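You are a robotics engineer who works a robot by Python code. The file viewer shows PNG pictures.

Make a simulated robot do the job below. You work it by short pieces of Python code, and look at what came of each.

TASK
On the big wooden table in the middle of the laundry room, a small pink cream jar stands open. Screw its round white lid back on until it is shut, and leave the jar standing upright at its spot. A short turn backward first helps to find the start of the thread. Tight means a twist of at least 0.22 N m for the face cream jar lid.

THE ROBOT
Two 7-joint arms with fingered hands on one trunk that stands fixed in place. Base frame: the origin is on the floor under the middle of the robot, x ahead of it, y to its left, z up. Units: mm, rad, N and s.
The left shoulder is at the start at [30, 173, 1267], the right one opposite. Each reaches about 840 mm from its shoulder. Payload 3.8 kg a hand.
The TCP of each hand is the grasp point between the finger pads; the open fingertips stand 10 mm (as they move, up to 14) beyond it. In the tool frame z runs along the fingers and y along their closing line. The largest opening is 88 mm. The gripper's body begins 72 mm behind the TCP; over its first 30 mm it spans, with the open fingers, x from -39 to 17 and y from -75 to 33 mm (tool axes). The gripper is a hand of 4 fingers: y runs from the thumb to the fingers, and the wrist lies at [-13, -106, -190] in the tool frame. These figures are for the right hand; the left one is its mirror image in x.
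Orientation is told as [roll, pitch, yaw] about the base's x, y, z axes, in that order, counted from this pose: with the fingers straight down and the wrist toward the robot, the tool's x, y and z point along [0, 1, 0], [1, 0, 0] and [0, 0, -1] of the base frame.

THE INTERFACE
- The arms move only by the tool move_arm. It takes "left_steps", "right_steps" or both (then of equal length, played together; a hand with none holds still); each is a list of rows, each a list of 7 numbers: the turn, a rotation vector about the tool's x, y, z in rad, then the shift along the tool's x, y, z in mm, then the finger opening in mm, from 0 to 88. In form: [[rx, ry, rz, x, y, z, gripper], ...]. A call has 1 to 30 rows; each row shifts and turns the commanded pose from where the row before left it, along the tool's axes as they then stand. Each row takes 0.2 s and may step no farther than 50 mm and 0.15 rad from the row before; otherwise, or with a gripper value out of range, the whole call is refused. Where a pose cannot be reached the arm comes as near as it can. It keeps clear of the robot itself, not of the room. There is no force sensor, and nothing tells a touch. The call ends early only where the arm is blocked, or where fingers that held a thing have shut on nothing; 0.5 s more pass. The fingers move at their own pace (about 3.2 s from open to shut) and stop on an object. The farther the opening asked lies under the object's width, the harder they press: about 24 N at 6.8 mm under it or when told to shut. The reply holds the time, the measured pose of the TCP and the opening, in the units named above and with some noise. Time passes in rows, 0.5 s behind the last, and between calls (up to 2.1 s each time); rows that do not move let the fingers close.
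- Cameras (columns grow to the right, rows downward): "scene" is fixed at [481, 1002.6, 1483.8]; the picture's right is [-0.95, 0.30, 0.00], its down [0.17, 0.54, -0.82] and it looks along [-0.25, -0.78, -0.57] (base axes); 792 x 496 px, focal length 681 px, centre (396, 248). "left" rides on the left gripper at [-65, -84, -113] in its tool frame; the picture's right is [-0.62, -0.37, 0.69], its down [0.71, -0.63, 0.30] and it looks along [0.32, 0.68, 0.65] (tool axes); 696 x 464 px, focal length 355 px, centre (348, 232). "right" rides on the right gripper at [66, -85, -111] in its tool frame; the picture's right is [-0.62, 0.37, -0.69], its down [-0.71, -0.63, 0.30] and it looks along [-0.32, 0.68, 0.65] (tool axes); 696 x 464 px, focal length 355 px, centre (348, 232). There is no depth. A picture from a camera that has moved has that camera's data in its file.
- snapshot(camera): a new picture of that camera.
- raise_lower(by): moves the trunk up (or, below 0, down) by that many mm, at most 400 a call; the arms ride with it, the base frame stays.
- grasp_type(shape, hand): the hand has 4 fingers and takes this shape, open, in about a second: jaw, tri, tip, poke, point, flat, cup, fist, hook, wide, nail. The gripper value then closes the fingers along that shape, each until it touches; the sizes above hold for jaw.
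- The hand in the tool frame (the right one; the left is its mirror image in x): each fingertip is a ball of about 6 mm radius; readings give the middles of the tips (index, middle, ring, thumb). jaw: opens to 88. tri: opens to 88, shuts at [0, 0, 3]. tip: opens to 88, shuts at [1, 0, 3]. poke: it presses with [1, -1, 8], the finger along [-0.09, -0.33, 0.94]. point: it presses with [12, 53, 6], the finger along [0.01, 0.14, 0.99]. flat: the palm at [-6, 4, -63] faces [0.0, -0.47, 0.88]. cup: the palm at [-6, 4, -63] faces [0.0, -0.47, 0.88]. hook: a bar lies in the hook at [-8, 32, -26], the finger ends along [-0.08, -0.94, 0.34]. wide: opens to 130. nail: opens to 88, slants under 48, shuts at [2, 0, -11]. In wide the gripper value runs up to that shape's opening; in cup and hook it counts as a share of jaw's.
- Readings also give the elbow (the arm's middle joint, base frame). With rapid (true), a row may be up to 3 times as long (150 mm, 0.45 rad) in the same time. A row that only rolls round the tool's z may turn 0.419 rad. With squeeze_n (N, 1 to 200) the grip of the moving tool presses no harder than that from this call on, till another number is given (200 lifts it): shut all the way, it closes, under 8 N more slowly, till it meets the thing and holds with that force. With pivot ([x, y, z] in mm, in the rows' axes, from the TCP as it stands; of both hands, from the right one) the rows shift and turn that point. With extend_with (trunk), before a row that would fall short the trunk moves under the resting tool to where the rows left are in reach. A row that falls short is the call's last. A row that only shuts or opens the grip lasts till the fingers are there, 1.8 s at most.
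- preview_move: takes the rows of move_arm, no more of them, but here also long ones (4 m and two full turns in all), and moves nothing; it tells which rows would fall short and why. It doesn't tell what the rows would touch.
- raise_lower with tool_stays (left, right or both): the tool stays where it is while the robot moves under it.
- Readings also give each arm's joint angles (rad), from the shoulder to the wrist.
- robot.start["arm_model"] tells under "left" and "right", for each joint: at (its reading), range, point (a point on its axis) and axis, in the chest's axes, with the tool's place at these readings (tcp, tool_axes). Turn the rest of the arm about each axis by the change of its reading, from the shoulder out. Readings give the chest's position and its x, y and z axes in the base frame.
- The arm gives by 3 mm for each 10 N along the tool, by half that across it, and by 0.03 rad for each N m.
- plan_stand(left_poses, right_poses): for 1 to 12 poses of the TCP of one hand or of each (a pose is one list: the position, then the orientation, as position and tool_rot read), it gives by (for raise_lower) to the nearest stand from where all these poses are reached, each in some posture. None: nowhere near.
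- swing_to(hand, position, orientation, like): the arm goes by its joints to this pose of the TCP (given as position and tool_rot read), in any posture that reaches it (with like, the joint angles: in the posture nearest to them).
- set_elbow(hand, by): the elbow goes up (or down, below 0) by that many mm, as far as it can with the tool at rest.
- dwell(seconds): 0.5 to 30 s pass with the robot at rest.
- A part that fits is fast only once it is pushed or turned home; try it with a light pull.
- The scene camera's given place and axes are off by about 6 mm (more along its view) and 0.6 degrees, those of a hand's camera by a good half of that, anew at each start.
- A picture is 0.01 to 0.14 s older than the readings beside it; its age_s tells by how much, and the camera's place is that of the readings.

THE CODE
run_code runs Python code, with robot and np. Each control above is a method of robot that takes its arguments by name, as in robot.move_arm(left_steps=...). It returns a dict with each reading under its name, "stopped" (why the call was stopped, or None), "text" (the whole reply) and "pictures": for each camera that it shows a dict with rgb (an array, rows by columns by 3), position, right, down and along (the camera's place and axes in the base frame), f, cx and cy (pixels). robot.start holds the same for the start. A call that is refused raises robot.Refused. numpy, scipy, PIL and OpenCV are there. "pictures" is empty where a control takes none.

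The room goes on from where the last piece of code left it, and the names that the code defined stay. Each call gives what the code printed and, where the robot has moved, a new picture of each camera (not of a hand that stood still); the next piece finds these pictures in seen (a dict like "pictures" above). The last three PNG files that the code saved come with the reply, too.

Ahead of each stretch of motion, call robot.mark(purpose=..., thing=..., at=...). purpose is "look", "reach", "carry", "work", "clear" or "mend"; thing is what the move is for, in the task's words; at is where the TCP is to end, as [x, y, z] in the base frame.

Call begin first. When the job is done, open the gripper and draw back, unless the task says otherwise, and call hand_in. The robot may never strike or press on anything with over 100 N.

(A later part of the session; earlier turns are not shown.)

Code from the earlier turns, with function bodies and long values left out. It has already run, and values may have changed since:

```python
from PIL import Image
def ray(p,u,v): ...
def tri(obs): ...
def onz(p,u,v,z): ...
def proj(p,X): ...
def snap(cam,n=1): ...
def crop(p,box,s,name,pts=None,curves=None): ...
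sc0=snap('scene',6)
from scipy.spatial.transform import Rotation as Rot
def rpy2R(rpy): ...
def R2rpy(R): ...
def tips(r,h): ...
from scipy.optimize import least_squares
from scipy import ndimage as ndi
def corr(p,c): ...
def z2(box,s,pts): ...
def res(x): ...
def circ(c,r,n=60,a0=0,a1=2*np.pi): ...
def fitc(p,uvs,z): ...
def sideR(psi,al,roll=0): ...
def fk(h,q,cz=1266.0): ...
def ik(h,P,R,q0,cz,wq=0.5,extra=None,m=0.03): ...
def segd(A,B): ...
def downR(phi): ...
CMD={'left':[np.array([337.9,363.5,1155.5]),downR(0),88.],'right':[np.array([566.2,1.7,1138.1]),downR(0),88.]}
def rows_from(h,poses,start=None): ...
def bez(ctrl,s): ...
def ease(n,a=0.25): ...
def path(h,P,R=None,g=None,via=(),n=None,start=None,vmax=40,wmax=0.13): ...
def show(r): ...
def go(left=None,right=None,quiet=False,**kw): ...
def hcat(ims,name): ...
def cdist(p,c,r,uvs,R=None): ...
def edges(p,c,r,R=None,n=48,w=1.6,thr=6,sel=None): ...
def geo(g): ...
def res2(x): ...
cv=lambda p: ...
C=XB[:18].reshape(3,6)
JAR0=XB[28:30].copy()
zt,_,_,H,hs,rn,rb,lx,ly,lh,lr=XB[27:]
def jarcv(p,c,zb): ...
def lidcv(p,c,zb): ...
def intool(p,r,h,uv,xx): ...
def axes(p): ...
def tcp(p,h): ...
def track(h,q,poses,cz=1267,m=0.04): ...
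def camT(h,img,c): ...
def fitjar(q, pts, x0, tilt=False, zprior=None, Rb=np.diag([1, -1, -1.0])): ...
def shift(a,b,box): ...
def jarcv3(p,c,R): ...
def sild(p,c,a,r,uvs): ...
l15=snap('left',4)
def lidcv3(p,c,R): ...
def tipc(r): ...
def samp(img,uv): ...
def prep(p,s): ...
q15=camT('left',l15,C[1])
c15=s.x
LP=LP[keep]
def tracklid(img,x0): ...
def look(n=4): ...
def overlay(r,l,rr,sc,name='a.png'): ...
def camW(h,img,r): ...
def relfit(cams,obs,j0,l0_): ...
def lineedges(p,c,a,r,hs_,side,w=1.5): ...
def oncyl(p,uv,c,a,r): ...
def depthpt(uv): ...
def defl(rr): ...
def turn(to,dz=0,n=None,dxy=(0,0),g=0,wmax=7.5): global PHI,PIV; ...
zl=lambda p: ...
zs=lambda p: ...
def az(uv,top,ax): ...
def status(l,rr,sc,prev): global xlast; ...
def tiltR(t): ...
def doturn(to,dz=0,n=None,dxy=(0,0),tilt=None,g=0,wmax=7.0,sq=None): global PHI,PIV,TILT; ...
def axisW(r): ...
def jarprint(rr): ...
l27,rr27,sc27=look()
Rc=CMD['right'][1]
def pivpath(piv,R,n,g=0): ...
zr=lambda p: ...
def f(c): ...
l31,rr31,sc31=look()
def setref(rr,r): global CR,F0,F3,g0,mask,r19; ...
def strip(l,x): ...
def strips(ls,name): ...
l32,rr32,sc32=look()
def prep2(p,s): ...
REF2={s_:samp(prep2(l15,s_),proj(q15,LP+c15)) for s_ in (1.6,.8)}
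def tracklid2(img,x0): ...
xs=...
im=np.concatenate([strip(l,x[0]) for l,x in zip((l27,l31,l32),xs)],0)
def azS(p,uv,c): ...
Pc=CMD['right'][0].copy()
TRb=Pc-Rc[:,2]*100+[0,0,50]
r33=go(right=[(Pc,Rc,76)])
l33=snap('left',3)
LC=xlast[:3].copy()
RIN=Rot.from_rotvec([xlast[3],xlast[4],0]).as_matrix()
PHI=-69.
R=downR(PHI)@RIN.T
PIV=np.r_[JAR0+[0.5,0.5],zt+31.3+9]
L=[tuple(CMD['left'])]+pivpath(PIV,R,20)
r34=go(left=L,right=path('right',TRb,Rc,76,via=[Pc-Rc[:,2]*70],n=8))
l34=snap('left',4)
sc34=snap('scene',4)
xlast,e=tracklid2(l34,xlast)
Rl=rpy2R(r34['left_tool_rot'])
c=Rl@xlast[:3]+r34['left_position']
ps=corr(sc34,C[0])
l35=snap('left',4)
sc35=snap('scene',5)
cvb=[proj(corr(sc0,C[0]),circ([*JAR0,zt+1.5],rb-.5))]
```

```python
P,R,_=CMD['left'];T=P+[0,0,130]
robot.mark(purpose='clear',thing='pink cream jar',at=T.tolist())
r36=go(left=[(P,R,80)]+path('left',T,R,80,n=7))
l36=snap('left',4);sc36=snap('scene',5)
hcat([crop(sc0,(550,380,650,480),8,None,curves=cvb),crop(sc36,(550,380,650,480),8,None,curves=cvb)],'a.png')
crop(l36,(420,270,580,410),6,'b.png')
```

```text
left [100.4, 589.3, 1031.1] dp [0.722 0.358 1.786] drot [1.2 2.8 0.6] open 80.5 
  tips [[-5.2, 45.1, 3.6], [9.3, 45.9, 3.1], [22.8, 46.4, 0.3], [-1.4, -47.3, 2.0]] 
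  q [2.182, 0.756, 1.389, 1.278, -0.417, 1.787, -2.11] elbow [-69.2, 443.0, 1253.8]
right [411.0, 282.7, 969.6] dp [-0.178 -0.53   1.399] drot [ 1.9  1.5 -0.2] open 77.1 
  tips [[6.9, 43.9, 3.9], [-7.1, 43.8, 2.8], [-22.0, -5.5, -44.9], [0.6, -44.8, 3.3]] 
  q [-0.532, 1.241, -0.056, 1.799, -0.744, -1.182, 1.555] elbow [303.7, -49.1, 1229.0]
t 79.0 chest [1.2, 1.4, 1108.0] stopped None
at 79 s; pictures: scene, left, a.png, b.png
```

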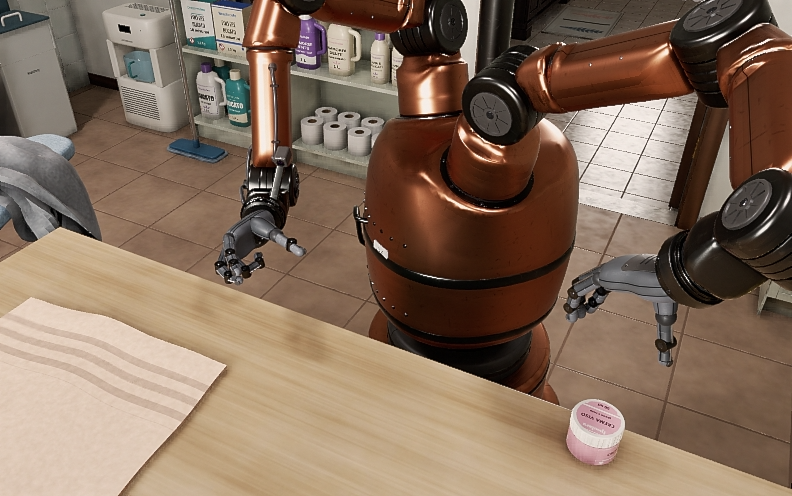

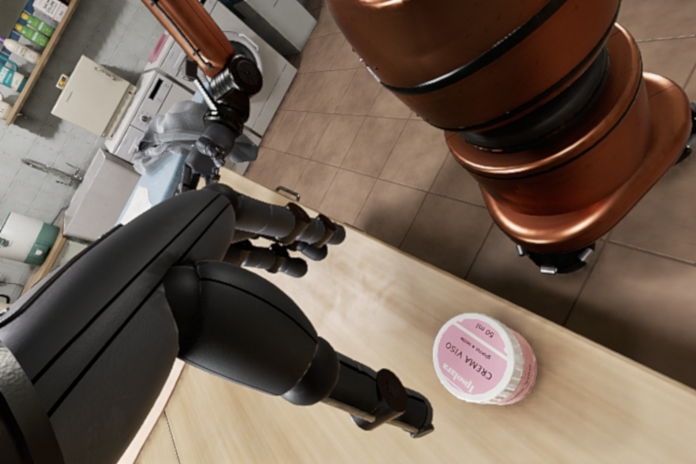

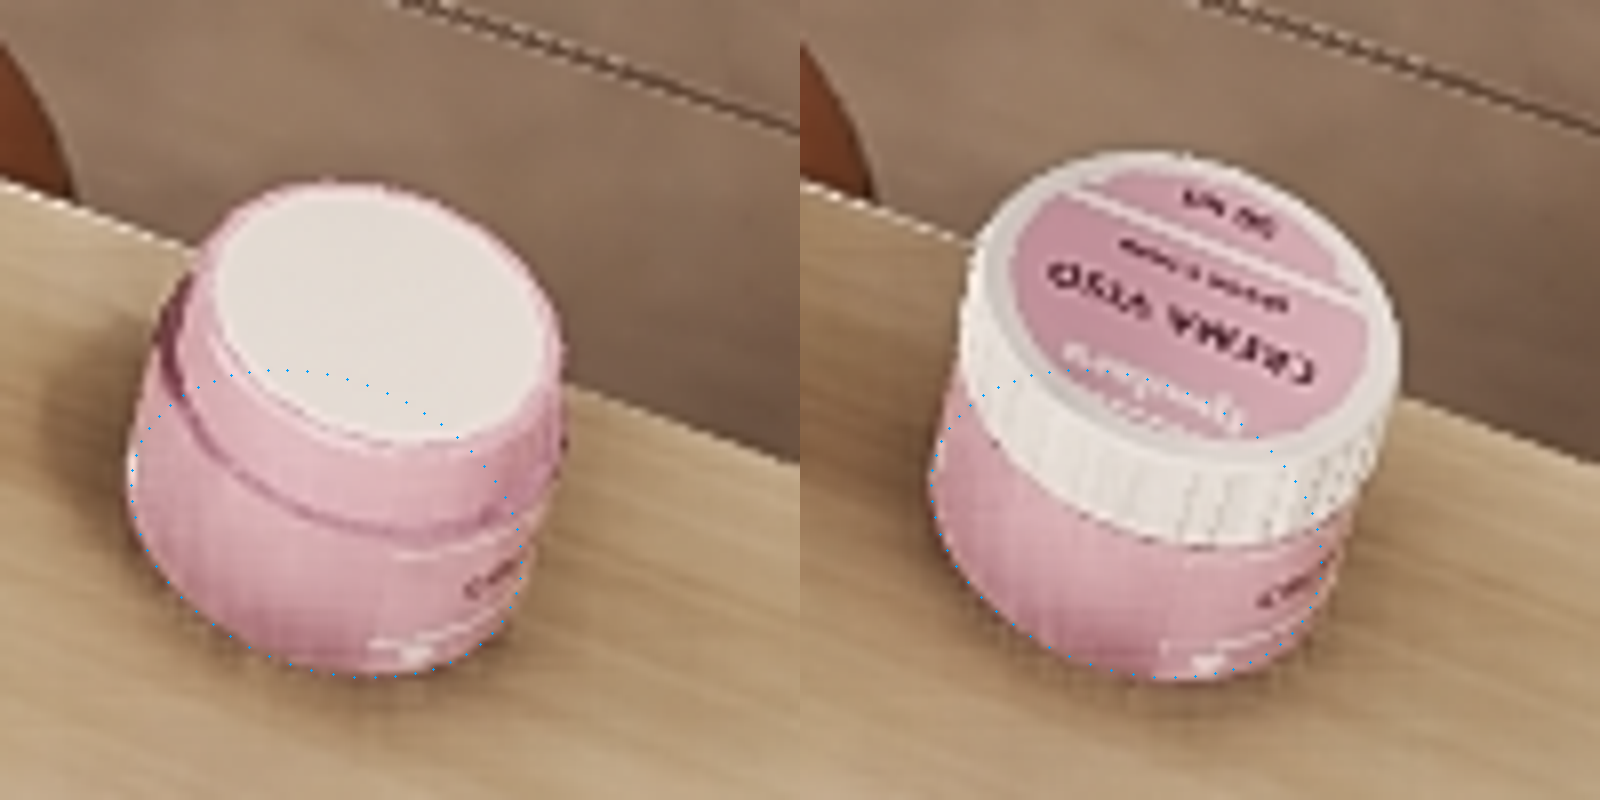

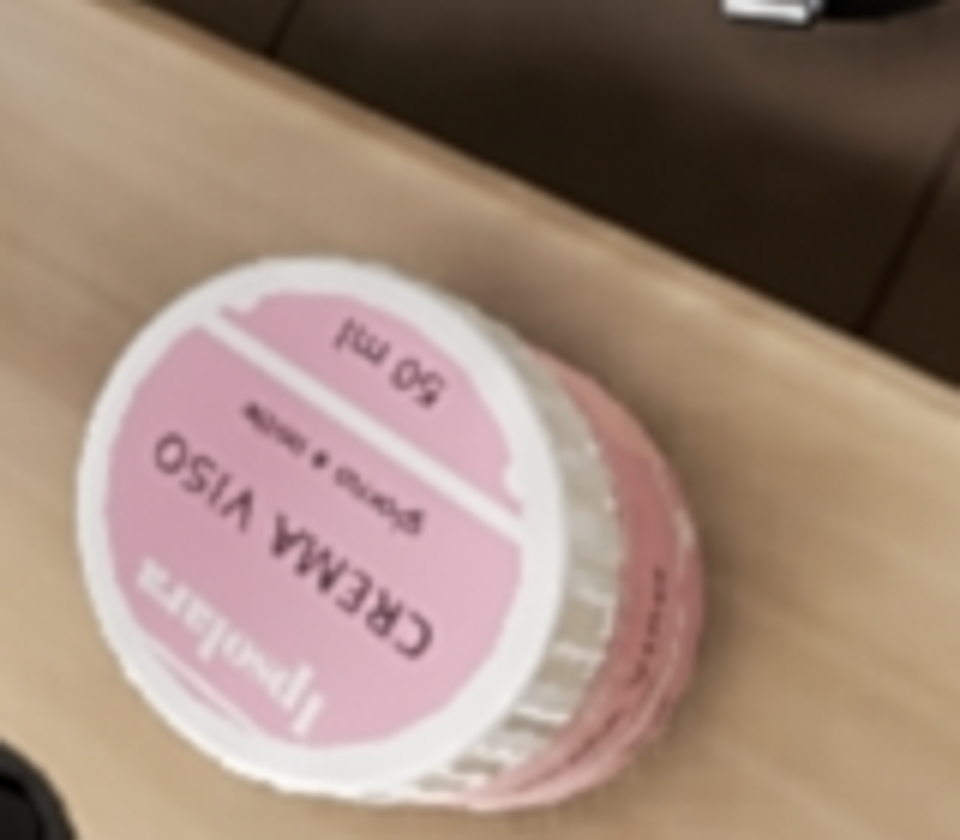

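Request:
hand_in()

```text
Handed in.
```

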